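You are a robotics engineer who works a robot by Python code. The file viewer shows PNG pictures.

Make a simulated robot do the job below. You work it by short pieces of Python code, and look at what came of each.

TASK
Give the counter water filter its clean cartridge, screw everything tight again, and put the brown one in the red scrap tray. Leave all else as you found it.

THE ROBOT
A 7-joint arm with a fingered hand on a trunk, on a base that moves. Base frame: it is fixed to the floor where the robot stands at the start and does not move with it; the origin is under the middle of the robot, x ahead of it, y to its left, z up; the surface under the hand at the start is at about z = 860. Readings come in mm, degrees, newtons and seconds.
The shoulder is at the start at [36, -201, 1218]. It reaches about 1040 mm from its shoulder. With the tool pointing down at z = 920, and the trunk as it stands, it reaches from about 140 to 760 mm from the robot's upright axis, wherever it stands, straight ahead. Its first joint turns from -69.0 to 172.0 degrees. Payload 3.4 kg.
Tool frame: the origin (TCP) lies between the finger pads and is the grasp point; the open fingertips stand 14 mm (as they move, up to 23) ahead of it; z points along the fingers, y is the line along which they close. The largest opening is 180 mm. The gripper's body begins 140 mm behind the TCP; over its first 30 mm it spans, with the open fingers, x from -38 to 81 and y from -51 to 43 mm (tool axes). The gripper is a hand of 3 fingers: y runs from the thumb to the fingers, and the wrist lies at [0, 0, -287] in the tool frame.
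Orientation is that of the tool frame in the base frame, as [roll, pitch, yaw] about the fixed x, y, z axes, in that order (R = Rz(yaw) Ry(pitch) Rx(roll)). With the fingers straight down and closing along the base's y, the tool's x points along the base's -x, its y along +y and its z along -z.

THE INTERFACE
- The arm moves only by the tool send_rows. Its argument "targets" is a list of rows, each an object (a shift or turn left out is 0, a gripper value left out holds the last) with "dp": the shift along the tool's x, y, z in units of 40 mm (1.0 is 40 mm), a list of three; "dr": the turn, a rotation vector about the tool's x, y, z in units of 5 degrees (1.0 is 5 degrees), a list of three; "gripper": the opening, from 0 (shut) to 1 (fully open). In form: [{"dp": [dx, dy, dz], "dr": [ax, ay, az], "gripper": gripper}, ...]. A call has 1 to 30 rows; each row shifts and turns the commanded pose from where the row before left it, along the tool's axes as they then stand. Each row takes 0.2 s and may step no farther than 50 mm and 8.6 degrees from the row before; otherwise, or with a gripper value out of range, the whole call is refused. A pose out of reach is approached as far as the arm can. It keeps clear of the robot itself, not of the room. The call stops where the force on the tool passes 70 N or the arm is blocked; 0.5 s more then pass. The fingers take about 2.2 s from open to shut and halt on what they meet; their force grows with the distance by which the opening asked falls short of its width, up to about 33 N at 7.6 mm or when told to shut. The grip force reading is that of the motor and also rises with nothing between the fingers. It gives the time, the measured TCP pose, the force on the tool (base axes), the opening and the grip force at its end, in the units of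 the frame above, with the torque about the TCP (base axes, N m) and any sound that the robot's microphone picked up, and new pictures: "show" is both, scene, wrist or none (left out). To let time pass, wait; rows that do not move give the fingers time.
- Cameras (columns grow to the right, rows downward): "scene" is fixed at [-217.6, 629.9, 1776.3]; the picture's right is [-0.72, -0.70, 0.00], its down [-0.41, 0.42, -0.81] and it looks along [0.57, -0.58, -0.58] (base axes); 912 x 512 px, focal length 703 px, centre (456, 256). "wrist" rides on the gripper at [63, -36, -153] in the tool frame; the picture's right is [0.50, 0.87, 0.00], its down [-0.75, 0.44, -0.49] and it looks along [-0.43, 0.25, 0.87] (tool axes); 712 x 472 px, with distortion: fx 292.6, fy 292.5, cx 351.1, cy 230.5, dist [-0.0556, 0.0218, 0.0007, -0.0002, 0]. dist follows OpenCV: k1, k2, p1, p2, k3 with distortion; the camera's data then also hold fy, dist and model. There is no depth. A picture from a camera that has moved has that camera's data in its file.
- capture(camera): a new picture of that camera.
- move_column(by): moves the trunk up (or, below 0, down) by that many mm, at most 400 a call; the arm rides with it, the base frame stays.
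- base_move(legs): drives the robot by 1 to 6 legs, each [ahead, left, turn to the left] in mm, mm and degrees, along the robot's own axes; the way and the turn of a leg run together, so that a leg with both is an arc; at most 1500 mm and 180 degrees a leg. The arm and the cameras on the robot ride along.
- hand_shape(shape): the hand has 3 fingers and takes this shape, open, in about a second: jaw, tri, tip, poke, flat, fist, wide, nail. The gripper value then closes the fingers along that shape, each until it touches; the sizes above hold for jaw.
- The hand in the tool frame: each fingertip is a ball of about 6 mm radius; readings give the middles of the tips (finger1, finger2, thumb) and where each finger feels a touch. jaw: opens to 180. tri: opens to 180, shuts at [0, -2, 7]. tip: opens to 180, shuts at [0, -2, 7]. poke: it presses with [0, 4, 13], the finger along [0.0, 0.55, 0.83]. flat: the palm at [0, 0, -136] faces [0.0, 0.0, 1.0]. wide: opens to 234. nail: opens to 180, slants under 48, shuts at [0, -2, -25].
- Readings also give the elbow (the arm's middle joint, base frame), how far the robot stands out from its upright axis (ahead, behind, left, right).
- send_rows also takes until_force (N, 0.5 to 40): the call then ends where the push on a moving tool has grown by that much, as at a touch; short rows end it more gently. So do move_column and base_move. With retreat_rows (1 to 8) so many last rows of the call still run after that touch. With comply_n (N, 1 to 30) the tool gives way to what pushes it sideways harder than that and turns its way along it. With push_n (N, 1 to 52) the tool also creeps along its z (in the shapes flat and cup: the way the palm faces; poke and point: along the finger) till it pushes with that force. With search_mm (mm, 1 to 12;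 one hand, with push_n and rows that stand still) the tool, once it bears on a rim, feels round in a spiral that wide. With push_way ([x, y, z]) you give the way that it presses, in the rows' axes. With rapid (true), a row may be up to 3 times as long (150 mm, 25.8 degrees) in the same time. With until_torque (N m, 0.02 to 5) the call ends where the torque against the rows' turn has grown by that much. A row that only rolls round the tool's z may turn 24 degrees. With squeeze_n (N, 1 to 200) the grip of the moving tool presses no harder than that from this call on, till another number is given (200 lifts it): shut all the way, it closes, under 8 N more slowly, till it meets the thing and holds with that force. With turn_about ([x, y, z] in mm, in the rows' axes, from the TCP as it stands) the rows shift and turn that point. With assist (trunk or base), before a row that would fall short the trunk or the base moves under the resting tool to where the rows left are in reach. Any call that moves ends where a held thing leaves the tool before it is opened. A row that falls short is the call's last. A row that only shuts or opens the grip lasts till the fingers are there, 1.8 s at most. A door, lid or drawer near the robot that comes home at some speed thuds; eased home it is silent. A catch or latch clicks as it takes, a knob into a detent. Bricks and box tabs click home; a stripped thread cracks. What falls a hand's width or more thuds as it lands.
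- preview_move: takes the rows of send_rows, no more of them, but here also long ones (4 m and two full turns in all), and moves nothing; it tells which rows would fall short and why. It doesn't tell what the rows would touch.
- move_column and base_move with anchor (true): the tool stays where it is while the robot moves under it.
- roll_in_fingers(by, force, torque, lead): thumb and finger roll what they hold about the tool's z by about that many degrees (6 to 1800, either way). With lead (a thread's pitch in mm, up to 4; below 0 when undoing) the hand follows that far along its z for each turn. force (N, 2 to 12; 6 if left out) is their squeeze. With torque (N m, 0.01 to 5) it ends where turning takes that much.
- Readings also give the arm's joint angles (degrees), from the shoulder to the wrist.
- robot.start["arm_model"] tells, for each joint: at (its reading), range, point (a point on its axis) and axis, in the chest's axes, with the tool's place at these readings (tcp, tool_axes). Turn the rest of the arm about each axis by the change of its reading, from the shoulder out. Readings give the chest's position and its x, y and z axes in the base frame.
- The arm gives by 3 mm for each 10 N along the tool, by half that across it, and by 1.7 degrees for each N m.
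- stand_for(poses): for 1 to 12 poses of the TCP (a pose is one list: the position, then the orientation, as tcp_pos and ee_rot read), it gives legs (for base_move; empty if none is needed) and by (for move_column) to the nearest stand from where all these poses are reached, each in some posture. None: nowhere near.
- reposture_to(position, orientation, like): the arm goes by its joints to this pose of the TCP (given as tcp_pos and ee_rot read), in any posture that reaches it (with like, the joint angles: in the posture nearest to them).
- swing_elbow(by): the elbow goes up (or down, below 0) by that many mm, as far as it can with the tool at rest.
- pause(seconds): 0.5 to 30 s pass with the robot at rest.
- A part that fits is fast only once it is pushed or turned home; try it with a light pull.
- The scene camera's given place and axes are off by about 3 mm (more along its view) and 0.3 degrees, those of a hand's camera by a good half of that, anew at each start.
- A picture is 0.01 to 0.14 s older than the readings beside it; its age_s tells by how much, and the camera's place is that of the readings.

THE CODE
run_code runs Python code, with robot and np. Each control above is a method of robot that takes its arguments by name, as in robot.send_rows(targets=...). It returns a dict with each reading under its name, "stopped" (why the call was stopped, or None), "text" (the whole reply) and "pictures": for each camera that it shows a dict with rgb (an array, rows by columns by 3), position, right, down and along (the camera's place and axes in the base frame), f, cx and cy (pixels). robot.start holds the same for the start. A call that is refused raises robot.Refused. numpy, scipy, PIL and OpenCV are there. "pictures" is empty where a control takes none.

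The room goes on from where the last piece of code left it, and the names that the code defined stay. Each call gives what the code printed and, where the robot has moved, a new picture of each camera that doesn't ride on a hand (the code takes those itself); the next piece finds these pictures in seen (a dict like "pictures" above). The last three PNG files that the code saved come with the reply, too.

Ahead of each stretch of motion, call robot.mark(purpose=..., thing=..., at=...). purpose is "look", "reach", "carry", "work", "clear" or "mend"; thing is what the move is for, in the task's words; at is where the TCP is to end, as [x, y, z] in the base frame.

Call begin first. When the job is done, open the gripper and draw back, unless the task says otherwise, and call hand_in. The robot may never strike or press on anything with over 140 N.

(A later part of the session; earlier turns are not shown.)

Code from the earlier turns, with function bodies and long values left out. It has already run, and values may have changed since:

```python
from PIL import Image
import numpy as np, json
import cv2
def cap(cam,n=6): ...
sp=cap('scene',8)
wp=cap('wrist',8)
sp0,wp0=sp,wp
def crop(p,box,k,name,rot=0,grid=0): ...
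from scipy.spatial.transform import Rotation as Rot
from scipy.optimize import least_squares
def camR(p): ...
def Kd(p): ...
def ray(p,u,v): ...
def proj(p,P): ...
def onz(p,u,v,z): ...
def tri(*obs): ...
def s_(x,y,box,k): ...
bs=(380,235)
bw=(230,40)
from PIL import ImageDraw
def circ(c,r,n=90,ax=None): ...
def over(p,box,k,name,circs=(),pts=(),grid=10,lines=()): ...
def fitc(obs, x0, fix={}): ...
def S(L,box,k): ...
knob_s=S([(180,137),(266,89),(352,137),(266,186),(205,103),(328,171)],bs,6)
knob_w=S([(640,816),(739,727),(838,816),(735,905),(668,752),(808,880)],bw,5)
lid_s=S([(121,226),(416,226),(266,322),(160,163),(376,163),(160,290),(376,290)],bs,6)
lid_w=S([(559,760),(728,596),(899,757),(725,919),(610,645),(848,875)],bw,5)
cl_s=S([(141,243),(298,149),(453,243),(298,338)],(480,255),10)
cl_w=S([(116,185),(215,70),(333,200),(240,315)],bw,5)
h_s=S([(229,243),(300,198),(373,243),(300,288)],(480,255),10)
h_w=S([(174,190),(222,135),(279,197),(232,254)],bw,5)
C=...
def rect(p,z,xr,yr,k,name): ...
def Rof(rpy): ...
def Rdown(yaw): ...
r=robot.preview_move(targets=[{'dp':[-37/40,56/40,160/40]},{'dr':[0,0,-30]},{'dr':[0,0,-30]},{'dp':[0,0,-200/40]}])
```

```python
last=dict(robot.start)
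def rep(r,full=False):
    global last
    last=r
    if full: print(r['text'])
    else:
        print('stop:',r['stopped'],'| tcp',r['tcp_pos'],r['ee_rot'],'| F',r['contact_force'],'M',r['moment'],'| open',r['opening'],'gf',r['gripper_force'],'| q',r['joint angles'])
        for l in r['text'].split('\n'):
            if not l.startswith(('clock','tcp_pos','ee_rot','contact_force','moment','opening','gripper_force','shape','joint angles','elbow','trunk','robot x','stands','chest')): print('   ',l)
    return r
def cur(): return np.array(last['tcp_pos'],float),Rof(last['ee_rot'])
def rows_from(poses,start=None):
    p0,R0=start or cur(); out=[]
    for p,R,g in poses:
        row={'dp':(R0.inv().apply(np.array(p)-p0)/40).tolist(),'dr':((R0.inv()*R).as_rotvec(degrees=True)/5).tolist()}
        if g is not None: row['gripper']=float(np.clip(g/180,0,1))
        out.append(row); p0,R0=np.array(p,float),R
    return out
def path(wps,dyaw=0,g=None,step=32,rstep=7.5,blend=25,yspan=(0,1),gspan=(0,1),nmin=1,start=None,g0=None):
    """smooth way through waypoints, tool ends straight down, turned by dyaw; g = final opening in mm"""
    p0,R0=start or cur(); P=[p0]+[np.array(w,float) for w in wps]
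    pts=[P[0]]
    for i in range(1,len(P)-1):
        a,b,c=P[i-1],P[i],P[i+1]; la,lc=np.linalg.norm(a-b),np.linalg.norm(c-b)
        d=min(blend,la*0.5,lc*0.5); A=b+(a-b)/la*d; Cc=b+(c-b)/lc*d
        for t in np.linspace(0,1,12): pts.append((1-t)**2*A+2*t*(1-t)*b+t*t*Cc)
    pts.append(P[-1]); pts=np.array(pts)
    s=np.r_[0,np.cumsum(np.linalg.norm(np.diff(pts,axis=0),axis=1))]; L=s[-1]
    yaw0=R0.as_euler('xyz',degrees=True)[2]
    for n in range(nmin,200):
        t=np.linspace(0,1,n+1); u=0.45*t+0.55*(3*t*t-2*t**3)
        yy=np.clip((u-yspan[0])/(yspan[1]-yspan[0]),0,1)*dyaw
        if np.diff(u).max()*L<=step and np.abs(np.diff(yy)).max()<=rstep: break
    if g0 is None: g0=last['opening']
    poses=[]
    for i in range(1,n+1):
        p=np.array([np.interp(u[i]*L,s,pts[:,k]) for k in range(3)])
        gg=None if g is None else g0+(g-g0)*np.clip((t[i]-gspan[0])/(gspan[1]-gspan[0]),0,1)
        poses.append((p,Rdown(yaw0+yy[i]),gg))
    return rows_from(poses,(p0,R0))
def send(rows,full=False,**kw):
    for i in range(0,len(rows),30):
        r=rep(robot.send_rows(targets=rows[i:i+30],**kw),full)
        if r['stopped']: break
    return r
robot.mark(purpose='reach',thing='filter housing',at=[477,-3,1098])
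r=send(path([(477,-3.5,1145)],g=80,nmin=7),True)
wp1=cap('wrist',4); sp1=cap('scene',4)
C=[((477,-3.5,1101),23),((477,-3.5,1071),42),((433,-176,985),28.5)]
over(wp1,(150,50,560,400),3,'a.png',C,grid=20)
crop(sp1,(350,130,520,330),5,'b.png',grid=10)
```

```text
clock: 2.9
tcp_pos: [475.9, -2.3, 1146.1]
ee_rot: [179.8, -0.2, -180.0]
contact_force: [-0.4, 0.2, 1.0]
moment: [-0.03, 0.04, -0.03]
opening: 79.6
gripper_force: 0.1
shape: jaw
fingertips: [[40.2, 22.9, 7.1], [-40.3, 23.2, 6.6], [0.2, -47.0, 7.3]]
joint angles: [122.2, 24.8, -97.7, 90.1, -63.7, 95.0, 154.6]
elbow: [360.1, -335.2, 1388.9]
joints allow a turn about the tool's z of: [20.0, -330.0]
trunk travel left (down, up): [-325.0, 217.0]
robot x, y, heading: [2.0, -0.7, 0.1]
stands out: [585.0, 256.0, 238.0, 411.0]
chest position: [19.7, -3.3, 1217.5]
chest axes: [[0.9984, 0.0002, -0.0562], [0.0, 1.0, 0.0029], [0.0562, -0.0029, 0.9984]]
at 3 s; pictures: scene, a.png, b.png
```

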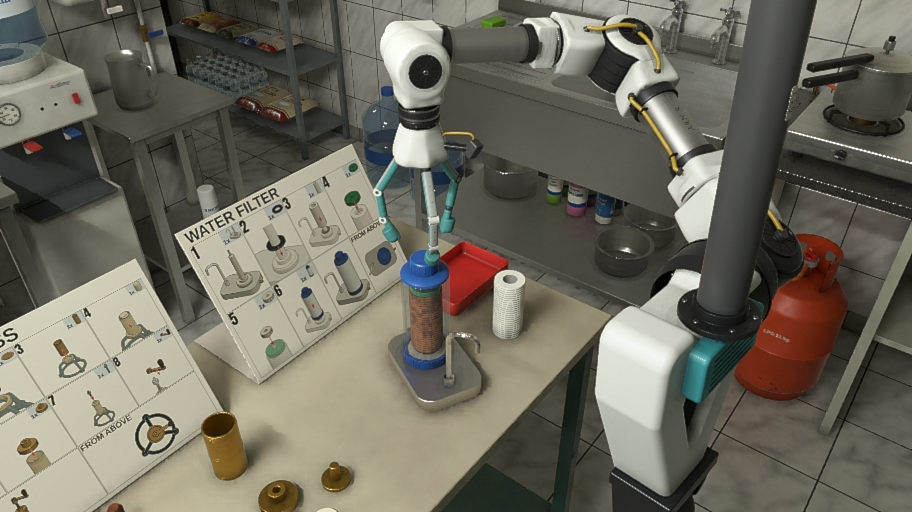

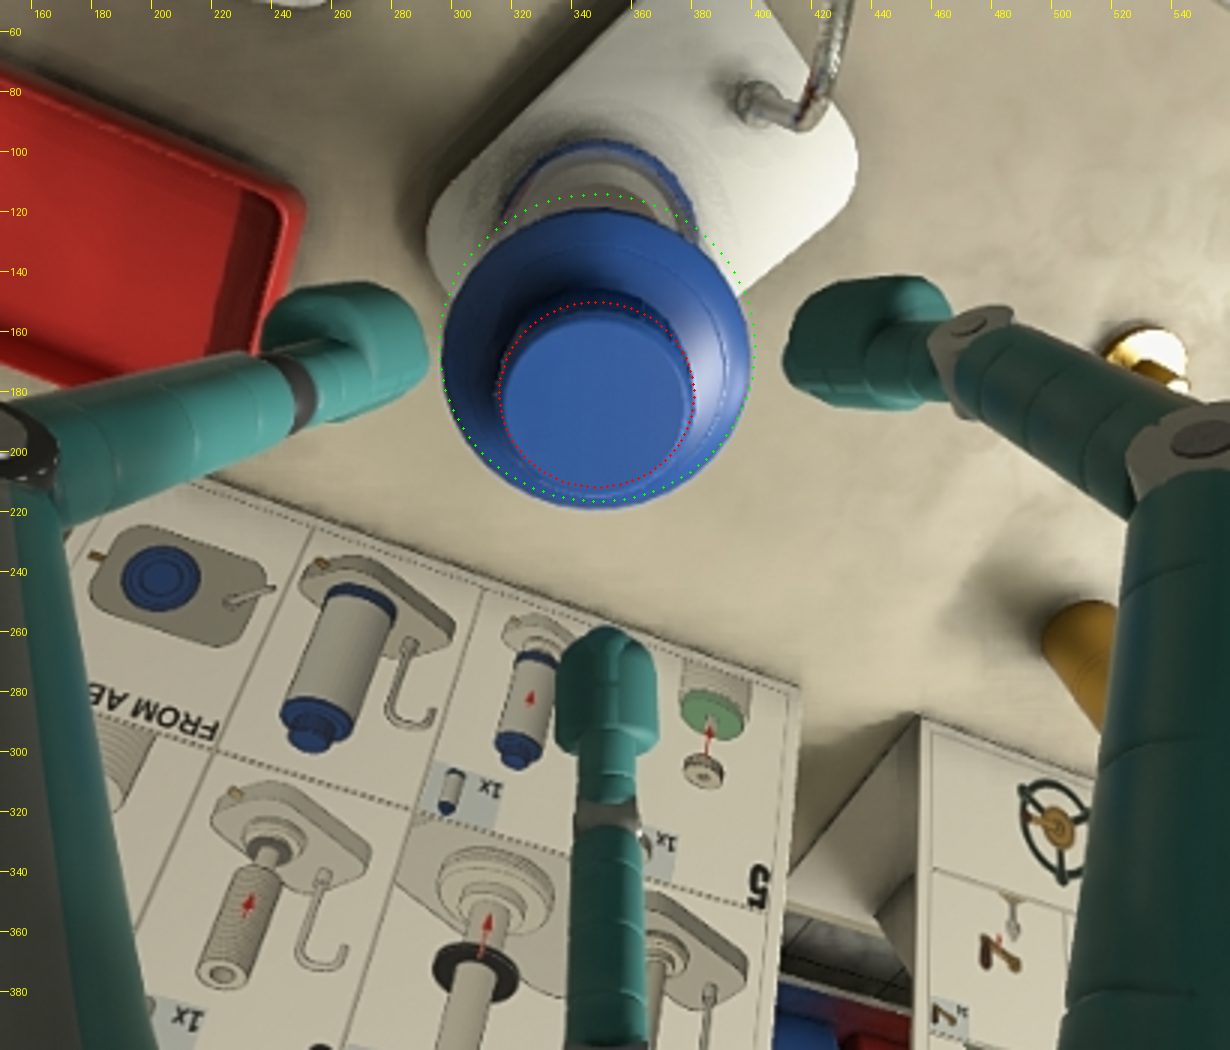

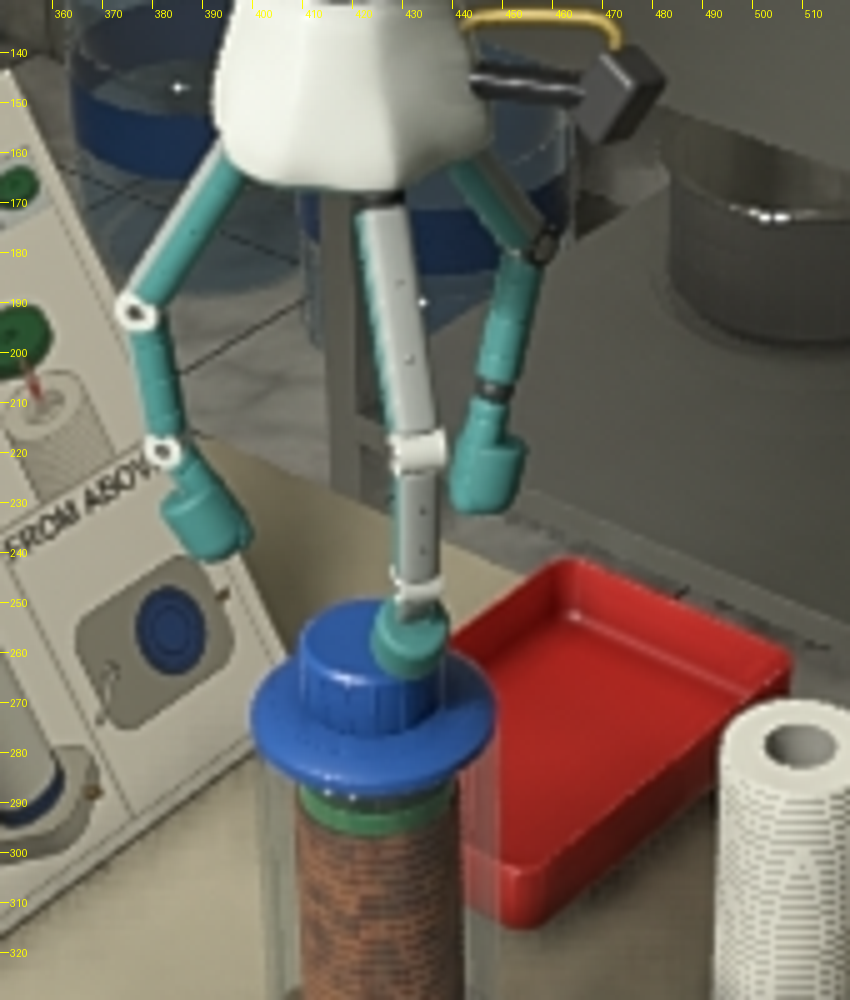

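```python
from scipy.ndimage import map_coordinates, gaussian_filter1d
def edges(p,c,r,w=4,angs=None,n=60,thr=4):
    """strongest colour edge near the projected circle, along the radius (w in mm)"""
    im=p['rgb'].astype(float); out=[]
    angs=np.linspace(0,360,n,endpoint=False) if angs is None else angs
    for a in np.radians(angs):
        rr=np.linspace(r-w,r+w,81); P=np.array(c,float)+rr[:,None]*np.array([np.cos(a),np.sin(a),0])
        uv=proj(p,P); pl=np.linalg.norm(uv[-1]-uv[0])/80
        v=np.stack([map_coordinates(im[...,k],[uv[:,1],uv[:,0]],order=3,prefilter=False) for k in range(3)],1)
        gr=np.linalg.norm(np.gradient(v,axis=0),axis=1)/pl; i=np.argmax(gr)
        if 2<i<78 and gr[i]>thr: out.append(uv[i])
    return out
def rfit(obs,x0,fix={}):
    x,sd=fitc(obs,x0,fix)
    for it in range(3):
        o2=[]
        for p,uv in obs:
            e=np.array([np.hypot(*(onz(p,u,v,x[2])[:2]-x[:2]))-x[3] for u,v in uv])
            o2.append((p,[q for q,ee in zip(uv,e) if abs(ee)<max(1.7*sd,0.15)]))
        obs=o2; x,sd=fitc(obs,x,fix)
    return np.round(x,2),sd,[len(o[1]) for o in obs]
np.set_printoptions(precision=2,suppress=True)
e0=edges(wp0,(478,-2.5,1071),41); e1=edges(wp1,(479,-2.5,1071),41)
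print('lid',rfit([(wp0,e0),(wp1,e1)],[478,-3,1071,41]))
for z in (1068,1072,1076):
    print(z,rfit([(wp0,e0)],[478,-3,1071,41],{2:z}),rfit([(wp1,e1)],[478,-3,1071,41],{2:z}))
k0=edges(wp0,(478.2,-2.8,1101),22.3,w=2,thr=2); k1=edges(wp1,(479,-2.5,1101),22,w=2,thr=2)
print('knob',rfit([(wp0,k0),(wp1,k1)],[478,-3,1101,22]))
for z in (1097,1101,1105):
    print(z,rfit([(wp0,k0)],[478,-3,1071,22],{2:z}),rfit([(wp1,k1)],[478,-3,1071,22],{2:z}))
b0=edges(wp0,(478,-2.5,905),42.5,angs=np.arange(140,290,5)); b1=edges(wp1,(478,-2.5,905),42.5,angs=np.arange(150,270,5))
print('collar',rfit([(wp0,b0)],[478,-3,905,42],{2:905}),rfit([(wp1,b1)],[478,-3,905,42],{2:905,3:42.5}))
tp,tR=cur()
over(wp1,(220,90,480,320),4,'a.png',[((478.5,-2.5,1101),22.5),((478.5,-2.5,1079),23.5),((478.5,-2.5,1071),41)],pts=[tp+tR.apply(f) for f in last['fingertips']],grid=20)
over(sp1,(360,200,480,320),8,'b.png',[((476,-4.5,1101),22.5),((476,-4.5,1079),23.5),((476,-4.5,1071),41)],pts=[tp+tR.apply(f) for f in last['fingertips']],grid=20)
```

```text
lid (array([ 479.79,   -2.06, 1068.85,   41.7 ]), np.float64(0.54), [49, 55])
1068 (array([ 479.14,   -2.14, 1068.  ,   41.71]), np.float64(0.13), [38]) (array([ 480.74,   -1.73, 1068.  ,   42.04]), np.float64(0.11), [48])
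1072 (array([ 477.9 ,   -3.28, 1072.  ,   41.21]), np.float64(0.15), [40]) (array([ 479.58,   -2.37, 1072.  ,   41.31]), np.float64(0.1), [48])
1076 (array([ 476.68,   -4.42, 1076.  ,   40.72]), np.float64(0.14), [39]) (array([ 478.42,   -3.01, 1076.  ,   40.59]), np.float64(0.1), [47])
knob (array([ 478.79,   -1.58, 1099.93,   22.82]), np.float64(0.36), [30, 36])
1097 (array([ 478.74,   -1.02, 1097.  ,   22.81]), np.float64(0.34), [34]) (array([ 480.16,   -0.68, 1097.  ,   23.24]), np.float64(0.34), [35])
1101 (array([ 477.4 ,   -2.27, 1101.  ,   22.52]), np.float64(0.34), [34]) (array([ 478.85,   -1.43, 1101.  ,   22.78]), np.float64(0.34), [35])
1105 (array([ 476.07,   -3.52, 1105.  ,   22.22]), np.float64(0.33), [34]) (array([ 477.53,   -2.19, 1105.  ,   22.32]), np.float64(0.33), [35])
collar (array([476.88,  -1.57, 905.  ,  42.27]), np.float64(0.49), [18]) (array([478.02,  -0.01, 905.  ,  42.5 ]), np.float64(0.84), [20])
at 3 s; pictures: a.png, b.png
```

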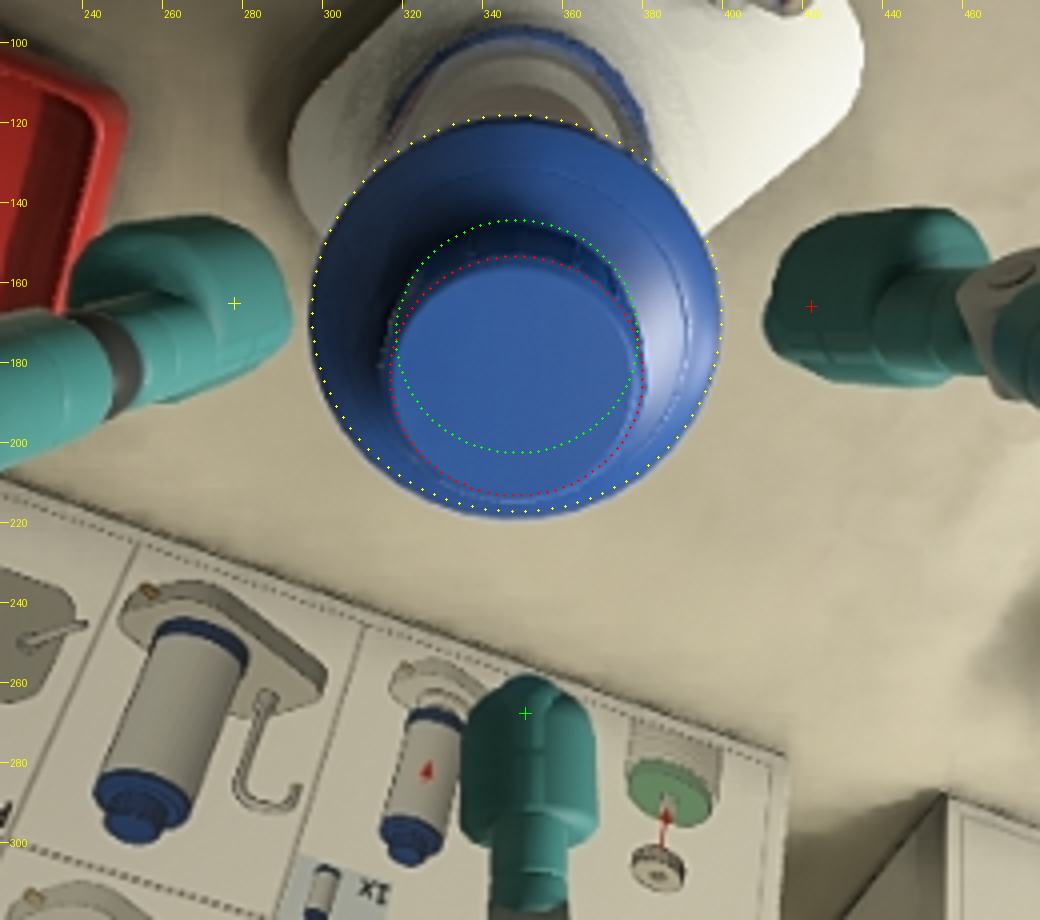

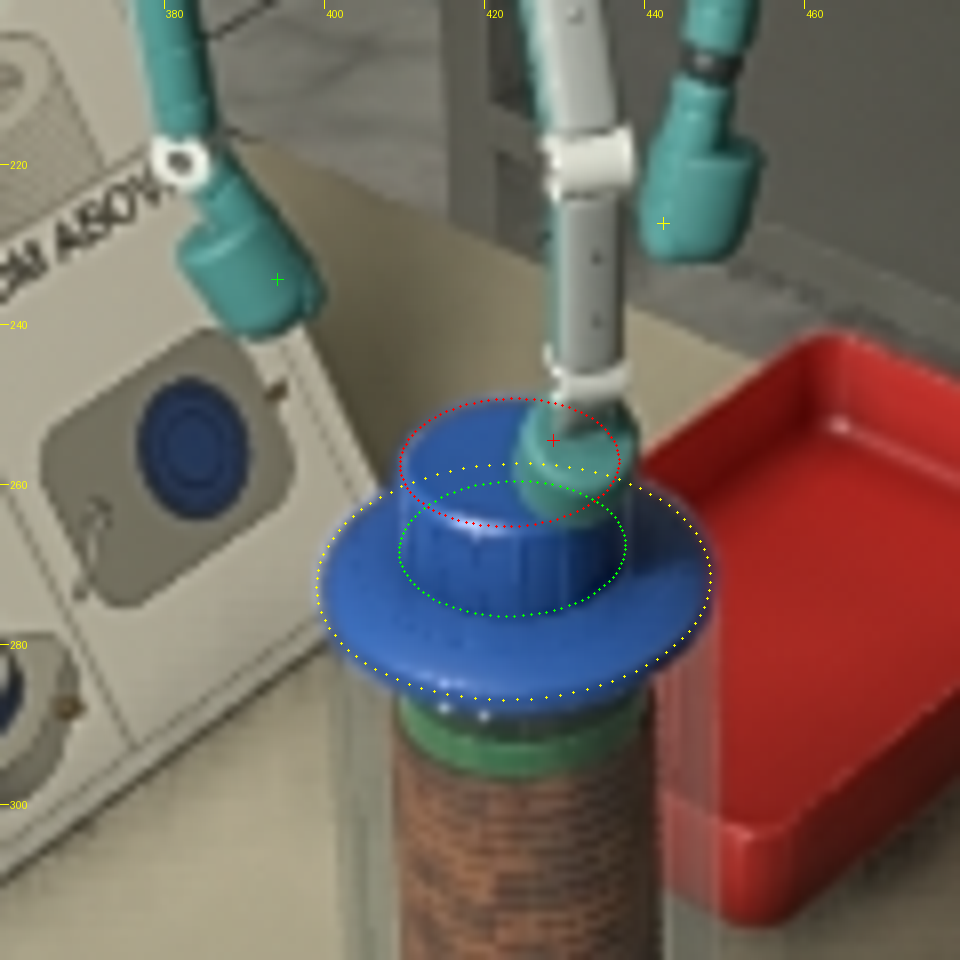

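```python
r=send(path([(478.8,-1.8,1097)],g=60,step=16))
r=send([{'gripper':0.0},{},{}],True)
wp2=cap('wrist',4); sp2=cap('scene',4)
crop(wp2,(200,60,500,340),3,'a.png',grid=20)
crop(sp2,(360,200,500,420),5,'b.png',grid=20)
```

```text
stop: None | tcp [478.9, -2.7, 1095.7] [-179.8, 0.1, -179.9] | F [-0.1, 0.0, -0.6] M [-0.01, 0.01, -0.03] | open 59.3 gf 0.2 | q [119.2, 25.3, -100.4, 93.4, -66.9, 90.2, 155.8]
    fingertips: [[31.2, 17.8, 7.2], [-31.0, 18.0, 7.2], [-0.4, -36.5, 7.5]]
    joints allow a turn about the tool's z of: [20.0, -330.0]
clock: 5.7
tcp_pos: [478.5, -4.4, 1095.1]
ee_rot: [-179.9, 0.1, 180.0]
contact_force: [-0.2, -3.0, 0.3]
mean force: [-0.31, -1.12, 0.05]
moment: [0.09, -0.02, -0.04]
opening: 44.1
gripper_force: 33.2
shape: jaw
fingertips: [[23.7, 13.6, 6.5], [-22.8, 14.5, 7.2], [-0.7, -26.3, 6.3]]
touch: [[19.7, 12.5, 6.2], [-19.8, 11.8, 6.7], [0.1, -25.3, 5.7]]
joint angles: [119.1, 25.4, -100.5, 93.5, -66.9, 90.1, 155.9]
elbow: [361.2, -336.8, 1374.9]
joints allow a turn about the tool's z of: [20.0, -330.0]
trunk travel left (down, up): [-325.0, 217.0]
robot x, y, heading: [2.0, -0.7, 0.1]
stands out: [586.0, 256.0, 238.0, 417.0]
chest position: [20.0, -4.5, 1219.9]
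chest axes: [[0.9985, 0.0001, -0.055], [0.0001, 1.0, 0.0037], [0.055, -0.0037, 0.9985]]
at 6 s; pictures: scene, a.png, b.png
```

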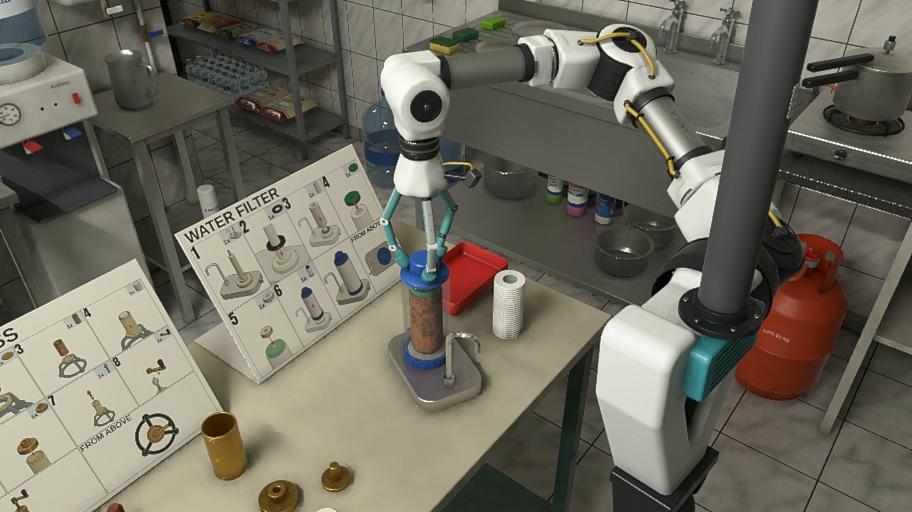

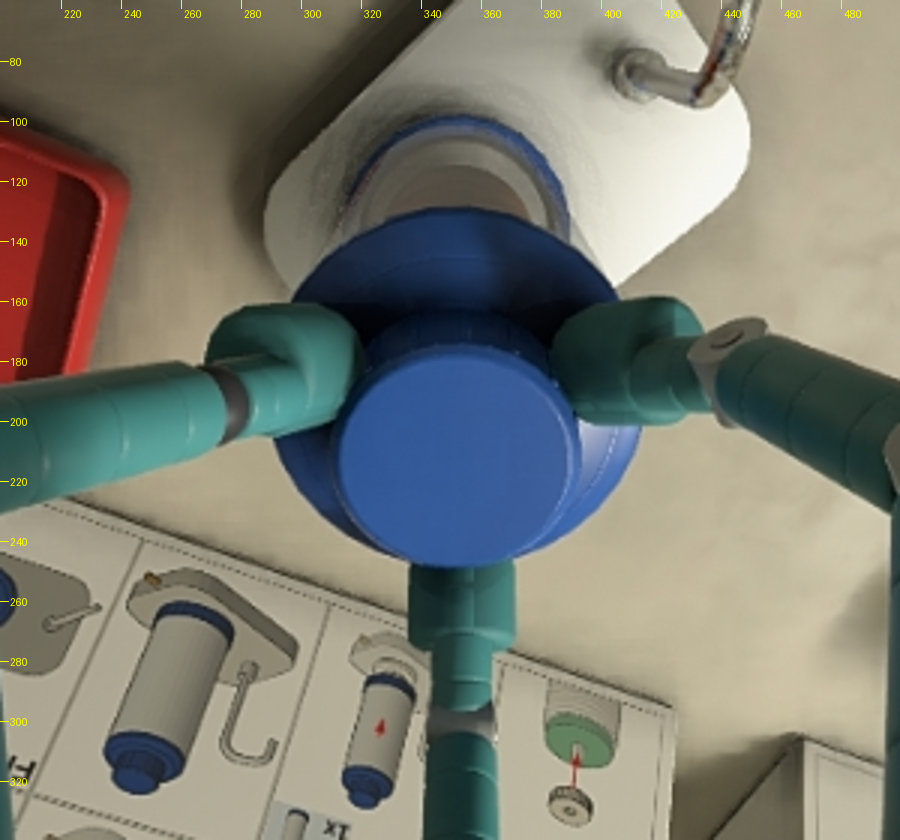

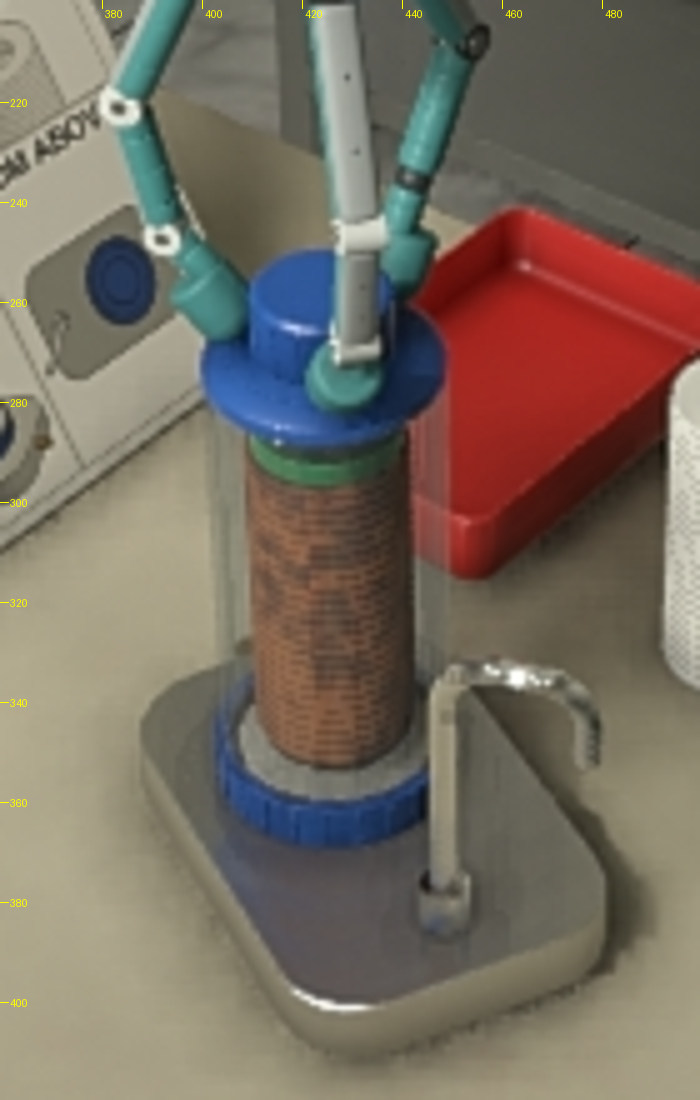

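```python
robot.mark(purpose='work',thing='filter housing (unscrew)',at=[478.5,-4,1096])
r=send([{'dr':[0,0,-0.6]},{'dr':[0,0,-1]},{'dr':[0,0,-1]},{'dr':[0,0,-1.2]},{'dr':[0,0,-1.2]}],True,until_torque=2.0)
wp3=cap('wrist',4); sp3=cap('scene',4)
crop(wp3,(200,30,500,340),3,'a.png',grid=20)
crop(sp3,(360,200,500,420),5,'b.png',grid=20)
```

```text
clock: 7.4
tcp_pos: [478.9, -3.6, 1095.7]
ee_rot: [-179.9, 0.1, -155.6]
contact_force: [1.2, -2.2, 0.4]
moment: [-0.02, 0.11, -0.16]
opening: 44.2
gripper_force: 32.9
shape: jaw
fingertips: [[23.7, 13.6, 6.6], [-21.1, 13.4, 5.8], [0.3, -28.7, 6.3]]
touch: [[21.6, 12.3, 7.7], [-18.2, 10.6, 6.7], [1.1, -24.8, 5.8]]
joint angles: [116.9, 25.5, -97.5, 93.2, -68.8, 92.1, 132.3]
elbow: [368.3, -337.0, 1361.2]
joints allow a turn about the tool's z of: [60.0, -300.0]
trunk travel left (down, up): [-325.0, 217.0]
robot x, y, heading: [1.9, -0.7, 0.1]
stands out: [588.0, 256.0, 238.0, 415.0]
chest position: [20.2, -4.9, 1219.9]
chest axes: [[0.9985, 0.0002, -0.0552], [0.0, 1.0, 0.004], [0.0552, -0.004, 0.9985]]
at 7 s; pictures: scene, a.png, b.png
```

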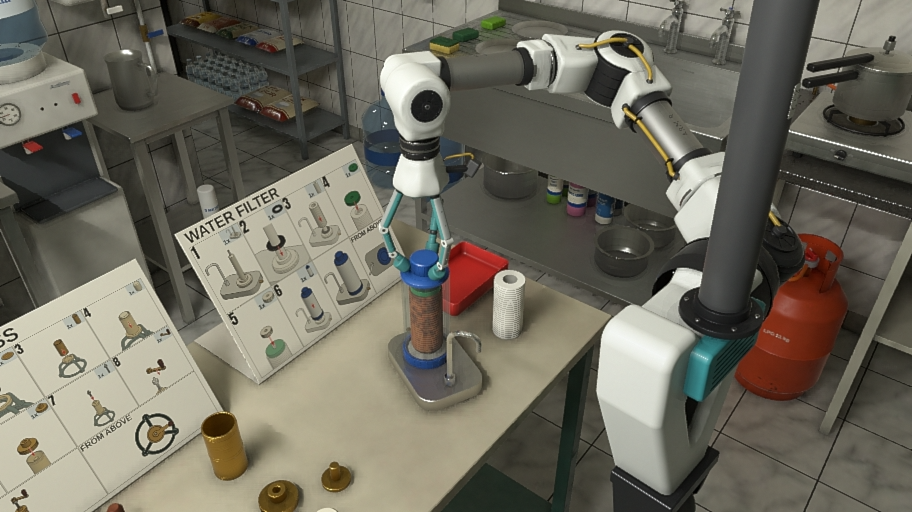

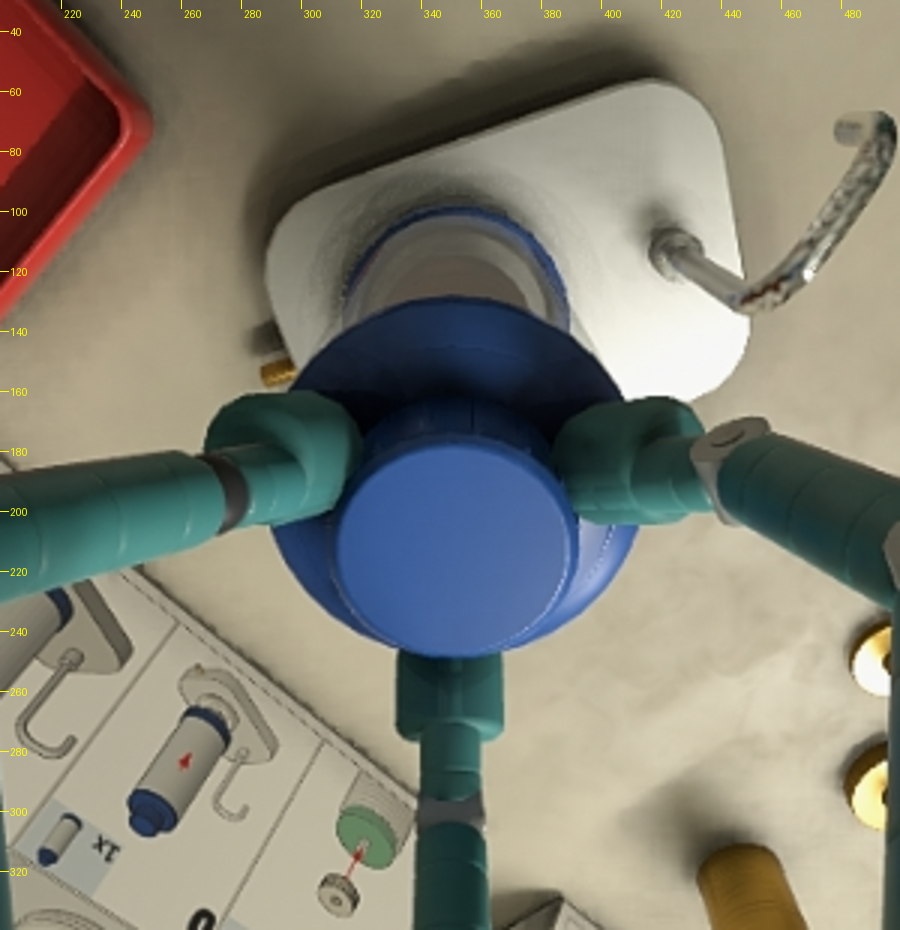

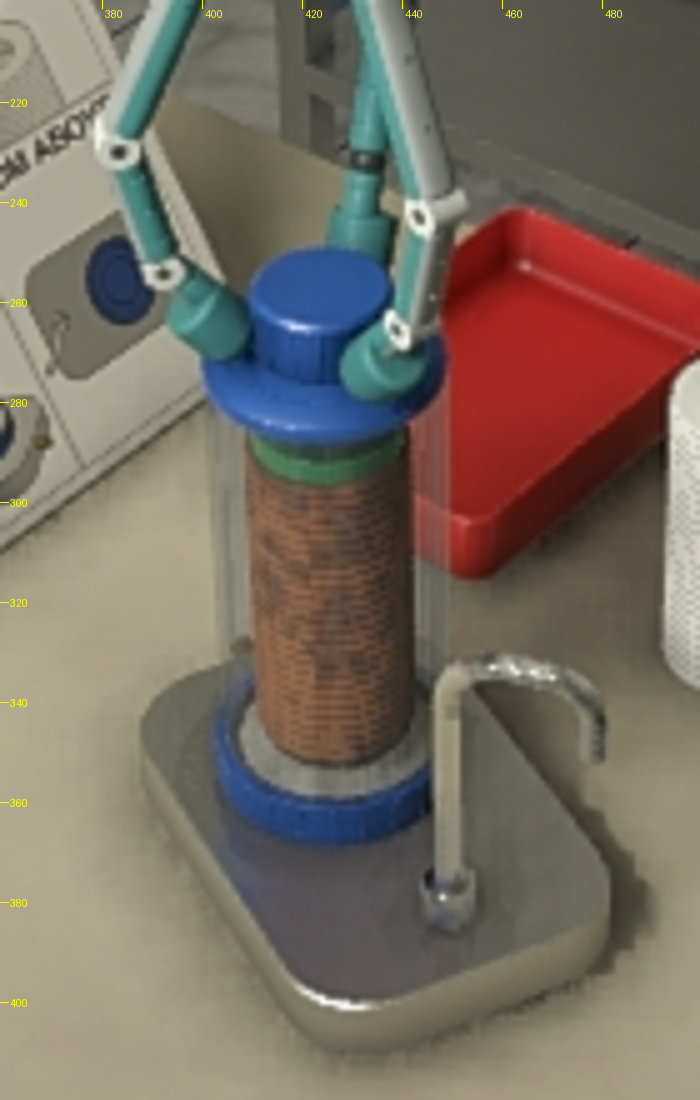

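```python
def turn_rows(deg,rise=0,g=None,vmax=18,ramp=2):
    # deg>0: clockwise from above (tool +z)
    n=int(np.ceil(abs(deg)/vmax))+ramp
    w=np.ones(n)
    for i in range(min(ramp,n//2)): w[i]=w[-1-i]=(i+1)/(ramp+1)
    w/=w.sum()
    return [dict(dp=[0,0,-rise*x/40],dr=[0,0,deg*x/5],**({} if g is None else {'gripper':g/180})) for x in w]
r=send(turn_rows(-280,rise=2.3)+[{},{}],True,until_torque=0.6)
wp4=cap('wrist',4); sp4=cap('scene',4)
crop(wp4,(200,30,500,340),3,'a.png',grid=20)
crop(sp4,(360,200,500,420),5,'b.png',grid=20)
```

```text
clock: 11.6
tcp_pos: [480.5, -4.0, 1097.1]
ee_rot: [180.0, 0.4, 125.2]
contact_force: [1.8, -6.0, -0.1]
mean force: [2.07, -5.82, 0.28]
moment: [-0.01, 0.0, 0.0]
opening: 44.5
gripper_force: 33.1
shape: jaw
fingertips: [[22.5, 14.3, 6.6], [-22.3, 12.0, 6.0], [0.3, -28.7, 6.3]]
touch: [[20.0, 12.8, 6.4], [-19.8, 10.3, 6.0], [-0.2, -25.3, 6.1]]
joint angles: [104.8, 24.8, -81.9, 92.6, -78.8, 102.9, -145.4]
elbow: [386.1, -336.5, 1304.1]
joints allow a turn about the tool's z of: [340.0, -20.0]
trunk travel left (down, up): [-325.0, 217.0]
robot x, y, heading: [2.0, -0.7, 0.1]
stands out: [590.0, 256.0, 238.0, 412.0]
chest position: [19.1, -6.2, 1224.5]
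chest axes: [[0.9987, 0.0002, -0.0515], [0.0, 1.0, 0.0049], [0.0515, -0.0048, 0.9987]]
at 12 s; pictures: scene, a.png, b.png
```

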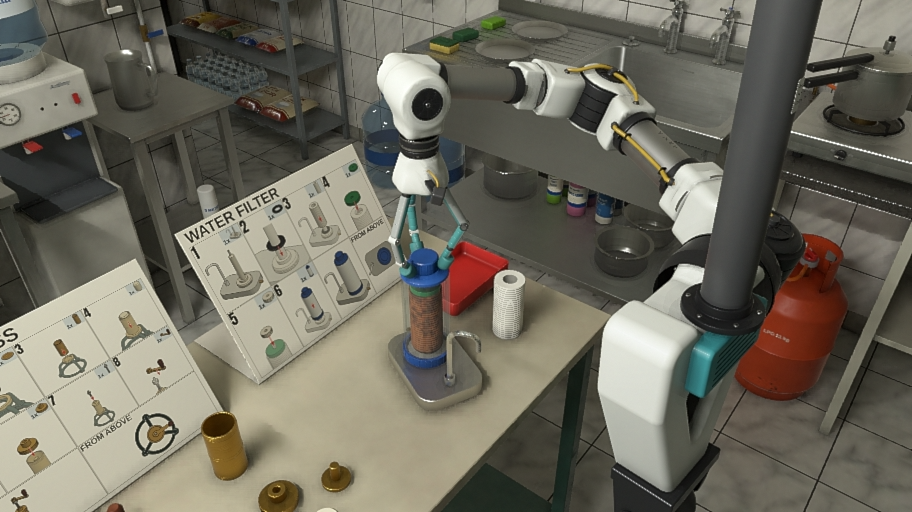

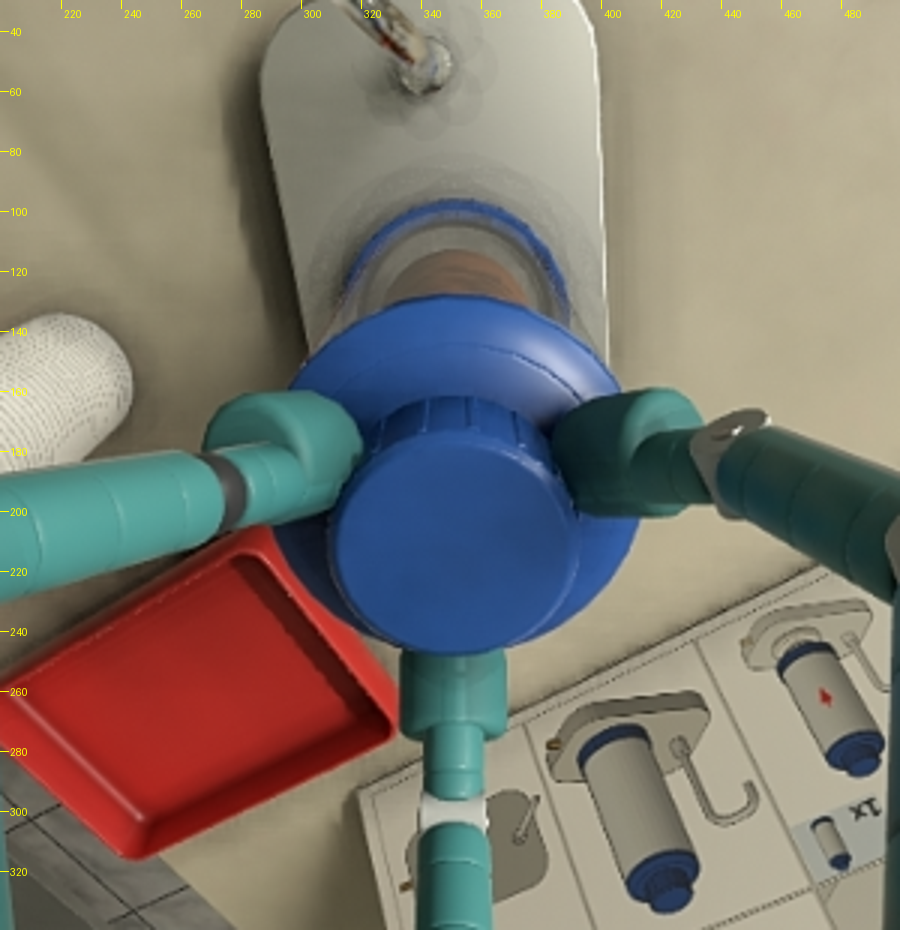

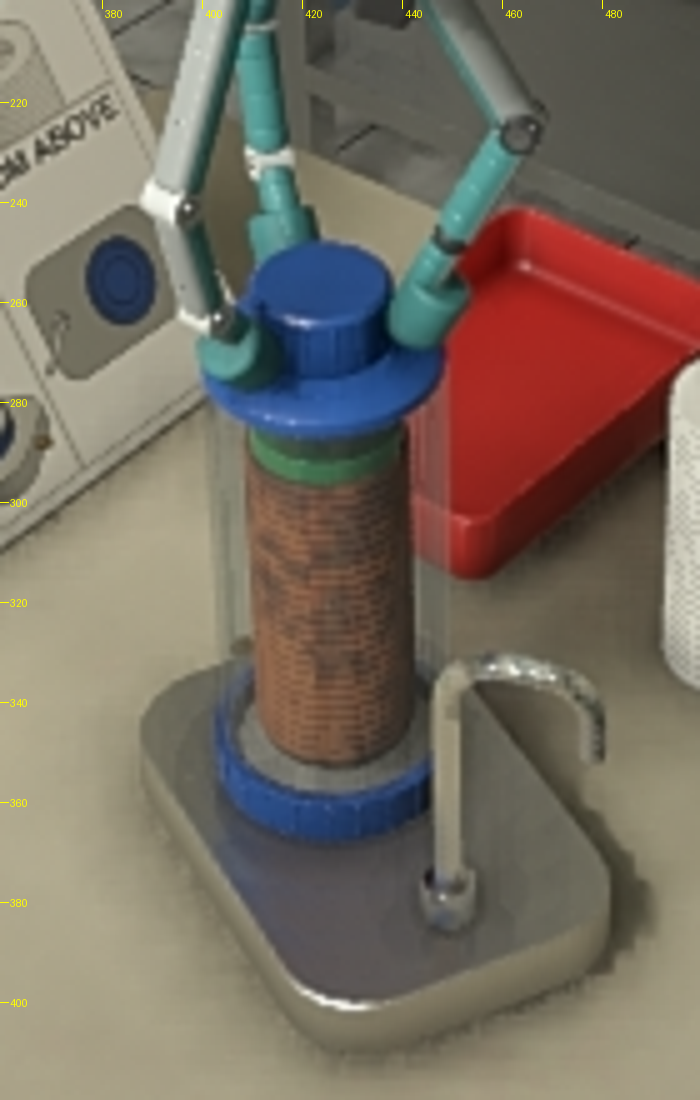

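```python
def wrow(d,g=None,dr=None):
    p,R=cur(); row={'dp':(R.inv().apply(np.array(d,float))/40).tolist()}
    if g is not None: row['gripper']=g/180
    if dr is not None: row['dr']=[0,0,dr/5]
    return row
r=send([wrow([0.2,-0.7,1.2]),wrow([0,0,1.2]),wrow([0,0,1.2])],True,until_force=6)
```

```text
clock: 12.5
tcp_pos: [481.0, -3.7, 1097.6]
ee_rot: [-179.9, 0.4, 125.3]
contact_force: [2.0, -4.9, -4.8]
moment: [-0.01, 0.0, -0.03]
opening: 44.5
gripper_force: 33.3
shape: jaw
fingertips: [[21.9, 12.6, 8.0], [-22.3, 12.0, 6.0], [0.3, -28.7, 6.3]]
touch: [[21.4, 11.6, 7.3], [-19.3, 11.0, 6.7], [1.0, -24.8, 6.8]]
joint angles: [104.9, 24.7, -81.8, 92.5, -78.8, 103.0, -145.6]
elbow: [386.1, -336.5, 1304.1]
joints allow a turn about the tool's z of: [340.0, -20.0]
trunk travel left (down, up): [-332.0, 211.0]
robot x, y, heading: [2.0, -0.7, 0.1]
stands out: [591.0, 256.0, 238.0, 412.0]
chest position: [18.7, -5.5, 1224.9]
chest axes: [[0.9986, 0.0003, -0.052], [0.0, 1.0, 0.0046], [0.052, -0.0046, 0.9986]]
at 13 s; pictures: scene
```

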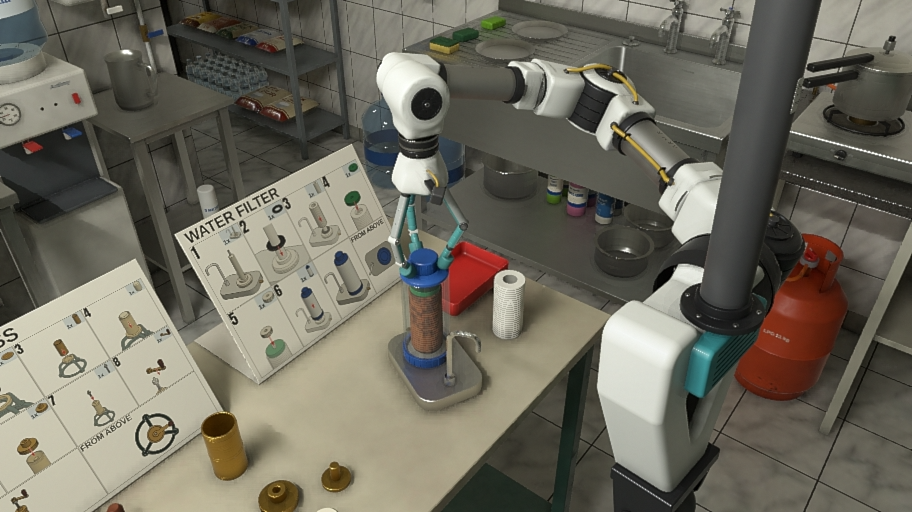

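```python
def turn_w(deg,d=(0,0,0),g=None,vmax=22,ramp=2,gl=None):
    n=int(np.ceil(abs(deg)/vmax))+ramp
    w=np.ones(n)
    for i in range(min(ramp,n//2)): w[i]=w[-1-i]=(i+1)/(ramp+1)
    w/=w.sum(); p,R=cur(); rows=[]
    for x in w:
        row=dict(dp=(R.inv().apply(np.array(d,float)*x)/40).tolist(),dr=[0,0,deg*x/5])
        if g is not None: row['gripper']=g/180
        rows.append(row); R=R*Rot.from_rotvec([0,0,deg*x],degrees=True)
    return rows
r=send([{'gripper':60/180}]+turn_w(315,(0,-1.5,-1.5))+[{'gripper':0},{},{}])
```

```text
stop: None | tcp [479.6, -6.0, 1099.3] [-179.9, 0.2, 170.0] | F [-1.7, -2.3, -0.3] M [0.08, -0.03, -0.03] | open 44.6 gf 32.6 | q [132.3, 22.4, -119.2, 94.7, -54.4, 77.9, 158.8]
    mean force: [-1.13, -0.82, -0.08]
    fingertips: [[22.9, 13.7, 6.0], [-21.6, 13.9, 6.0], [-0.5, -27.1, 5.9]]
    touch: [[20.1, 12.1, 6.0], [-20.1, 12.1, 5.8], [0.0, -23.7, 6.9]]
    joints allow a turn about the tool's z of: [30.0, -340.0]
at 20 s; pictures: scene
```

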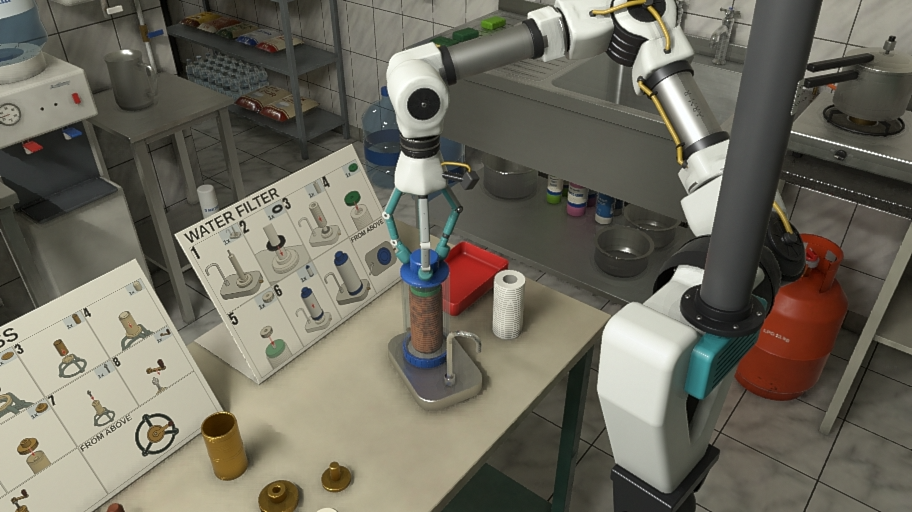

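```python
r=send(turn_w(-315,(0,0,6.0),vmax=18)+[{},{}],True,until_torque=0.6)
wp5=cap('wrist',4); sp5=cap('scene',4)
crop(wp5,(200,30,500,340),3,'a.png',grid=20)
crop(sp5,(360,200,500,420),5,'b.png',grid=20)
```

```text
clock: 24.6
tcp_pos: [478.9, -4.9, 1102.0]
ee_rot: [179.9, 0.2, 124.7]
contact_force: [-1.9, -1.2, -8.7]
mean force: [-1.56, -0.99, -9.49]
moment: [0.06, -0.01, -0.1]
opening: 44.8
gripper_force: 32.9
shape: jaw
fingertips: [[22.6, 13.9, 5.6], [-23.2, 13.7, 5.9], [-0.5, -27.1, 5.9]]
touch: [[20.5, 11.7, 6.0], [-20.2, 12.5, 6.0], [0.0, -24.1, 6.1]]
joint angles: [106.2, 25.6, -83.9, 93.1, -77.3, 101.2, -145.4]
elbow: [382.7, -335.0, 1318.9]
joints allow a turn about the tool's z of: [340.0, -20.0]
trunk travel left (down, up): [-332.0, 211.0]
robot x, y, heading: [2.0, -0.7, 0.1]
stands out: [589.0, 256.0, 238.0, 414.0]
chest position: [18.5, -4.4, 1229.5]
chest axes: [[0.9988, 0.0002, -0.0492], [0.0, 1.0, 0.0033], [0.0492, -0.0033, 0.9988]]
at 25 s; pictures: scene, a.png, b.png
```

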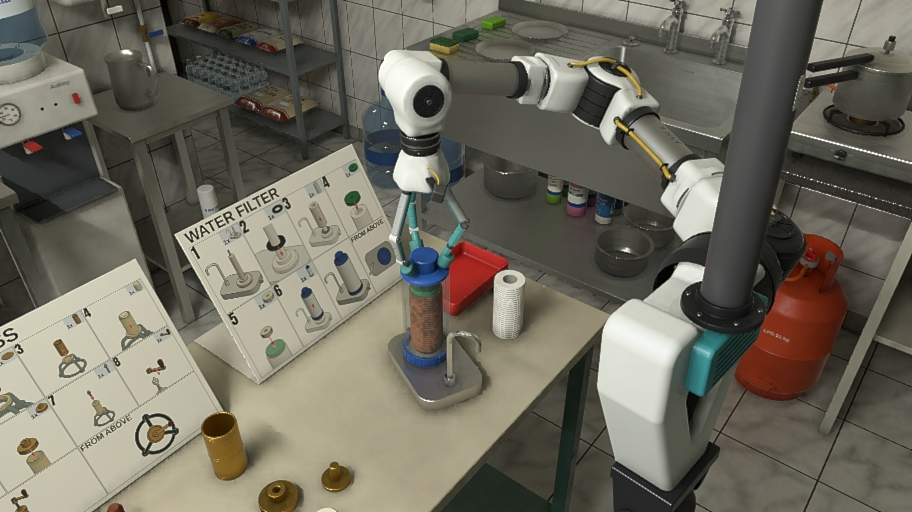

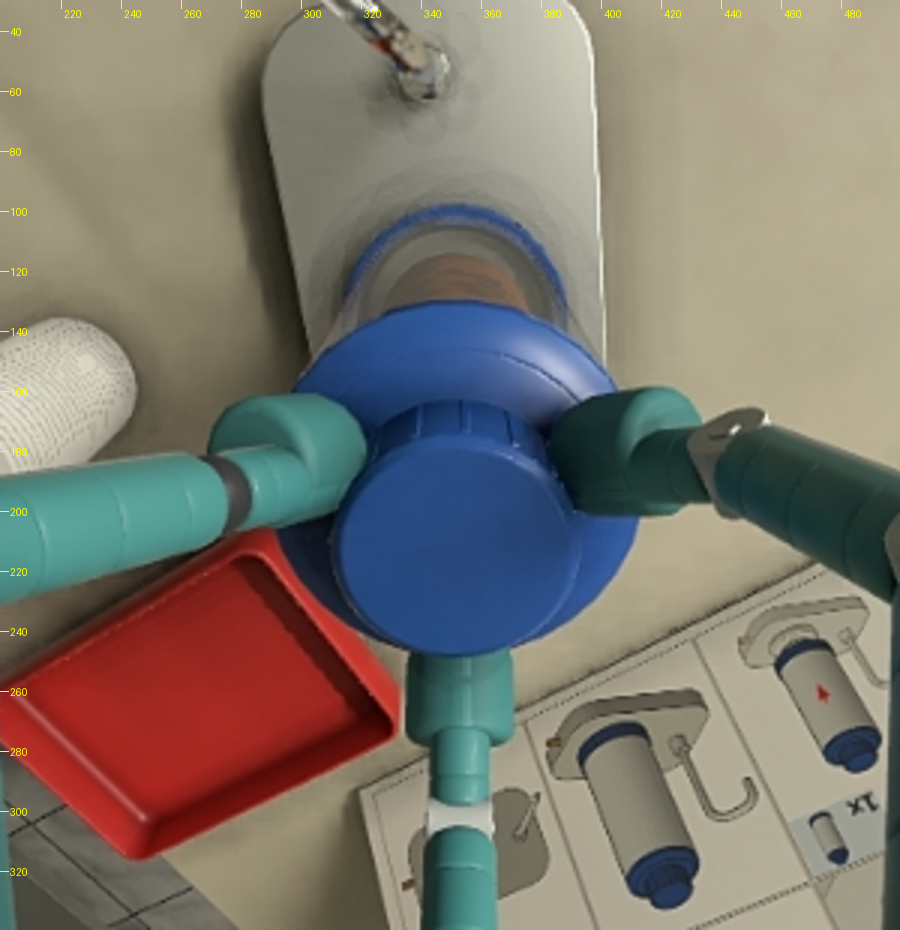

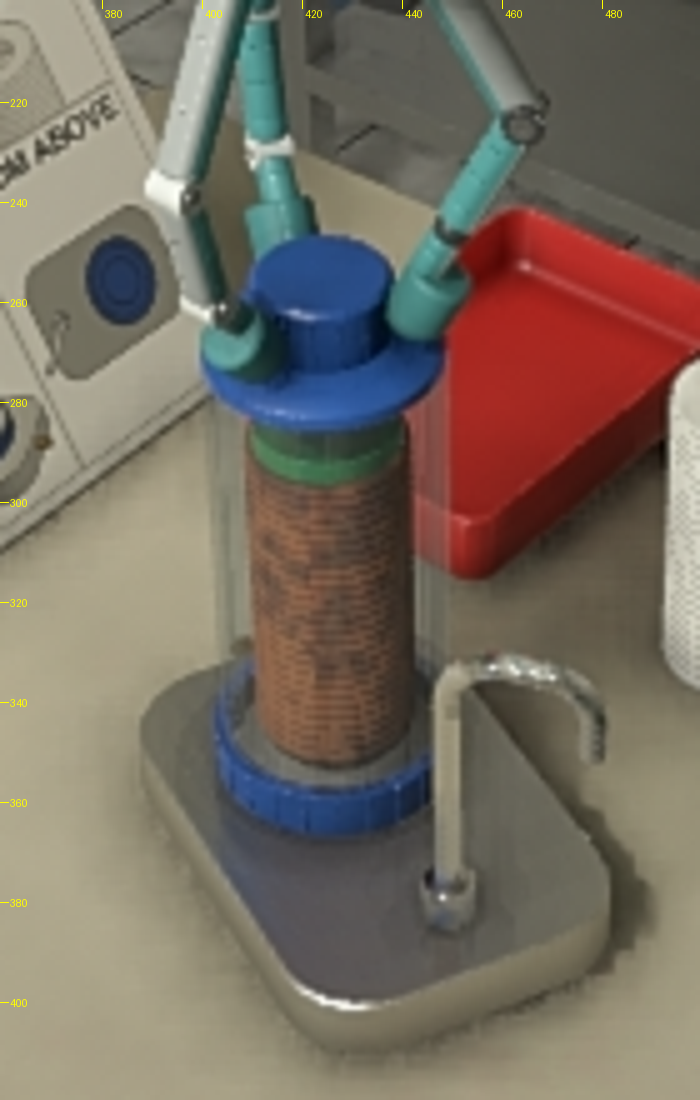

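```python
r=send([wrow([0,0,-3],g=60)]+turn_w(315,(0,0,-0.3))+[{'gripper':0}])
r=send(turn_w(-315,(0,0,5.5),vmax=18)+[{},{}],True,until_torque=0.6)
wp6=cap('wrist',4); sp6=cap('scene',4)
crop(wp6,(200,30,500,340),3,'a.png',grid=20)
crop(sp6,(360,200,500,420),5,'b.png',grid=20)
```

```text
stop: None | tcp [477.4, -5.5, 1100.2] [-179.9, 0.0, 170.0] | F [-1.3, -2.1, 0.6] M [0.11, -0.02, -0.02] | open 43.9 gf 33.2 | q [132.2, 22.5, -118.8, 94.6, -54.5, 78.4, 158.8]
    fingertips: [[21.2, 14.1, 7.3], [-22.8, 13.8, 7.9], [0.2, -25.9, 6.4]]
    touch: [[19.8, 13.1, 6.7], [-21.5, 13.1, 7.1], [-0.1, -24.3, 6.0]]
    joints allow a turn about the tool's z of: [30.0, -340.0]
clock: 34.5
tcp_pos: [478.7, -4.7, 1103.4]
ee_rot: [179.9, 0.2, 125.1]
contact_force: [-4.1, 0.3, -11.9]
mean force: [-3.72, 0.05, -11.22]
moment: [0.06, -0.02, -0.08]
opening: 43.5
gripper_force: 33.5
shape: jaw
fingertips: [[22.4, 13.3, 7.1], [-23.4, 13.4, 7.4], [0.5, -27.3, 6.1]]
touch: [[20.1, 11.9, 6.5], [-21.1, 12.0, 6.7], [-0.4, -24.0, 5.7]]
joint angles: [105.7, 25.4, -82.9, 92.9, -77.7, 101.9, -145.6]
elbow: [385.8, -336.7, 1313.6]
joints allow a turn about the tool's z of: [340.0, -20.0]
trunk travel left (down, up): [-332.0, 211.0]
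robot x, y, heading: [2.0, -0.7, 0.1]
stands out: [589.0, 256.0, 238.0, 414.0]
chest position: [17.9, -3.4, 1228.8]
chest axes: [[0.9988, 0.0002, -0.0492], [0.0, 1.0, 0.0029], [0.0492, -0.0029, 0.9988]]
at 35 s; pictures: scene, a.png, b.png
```

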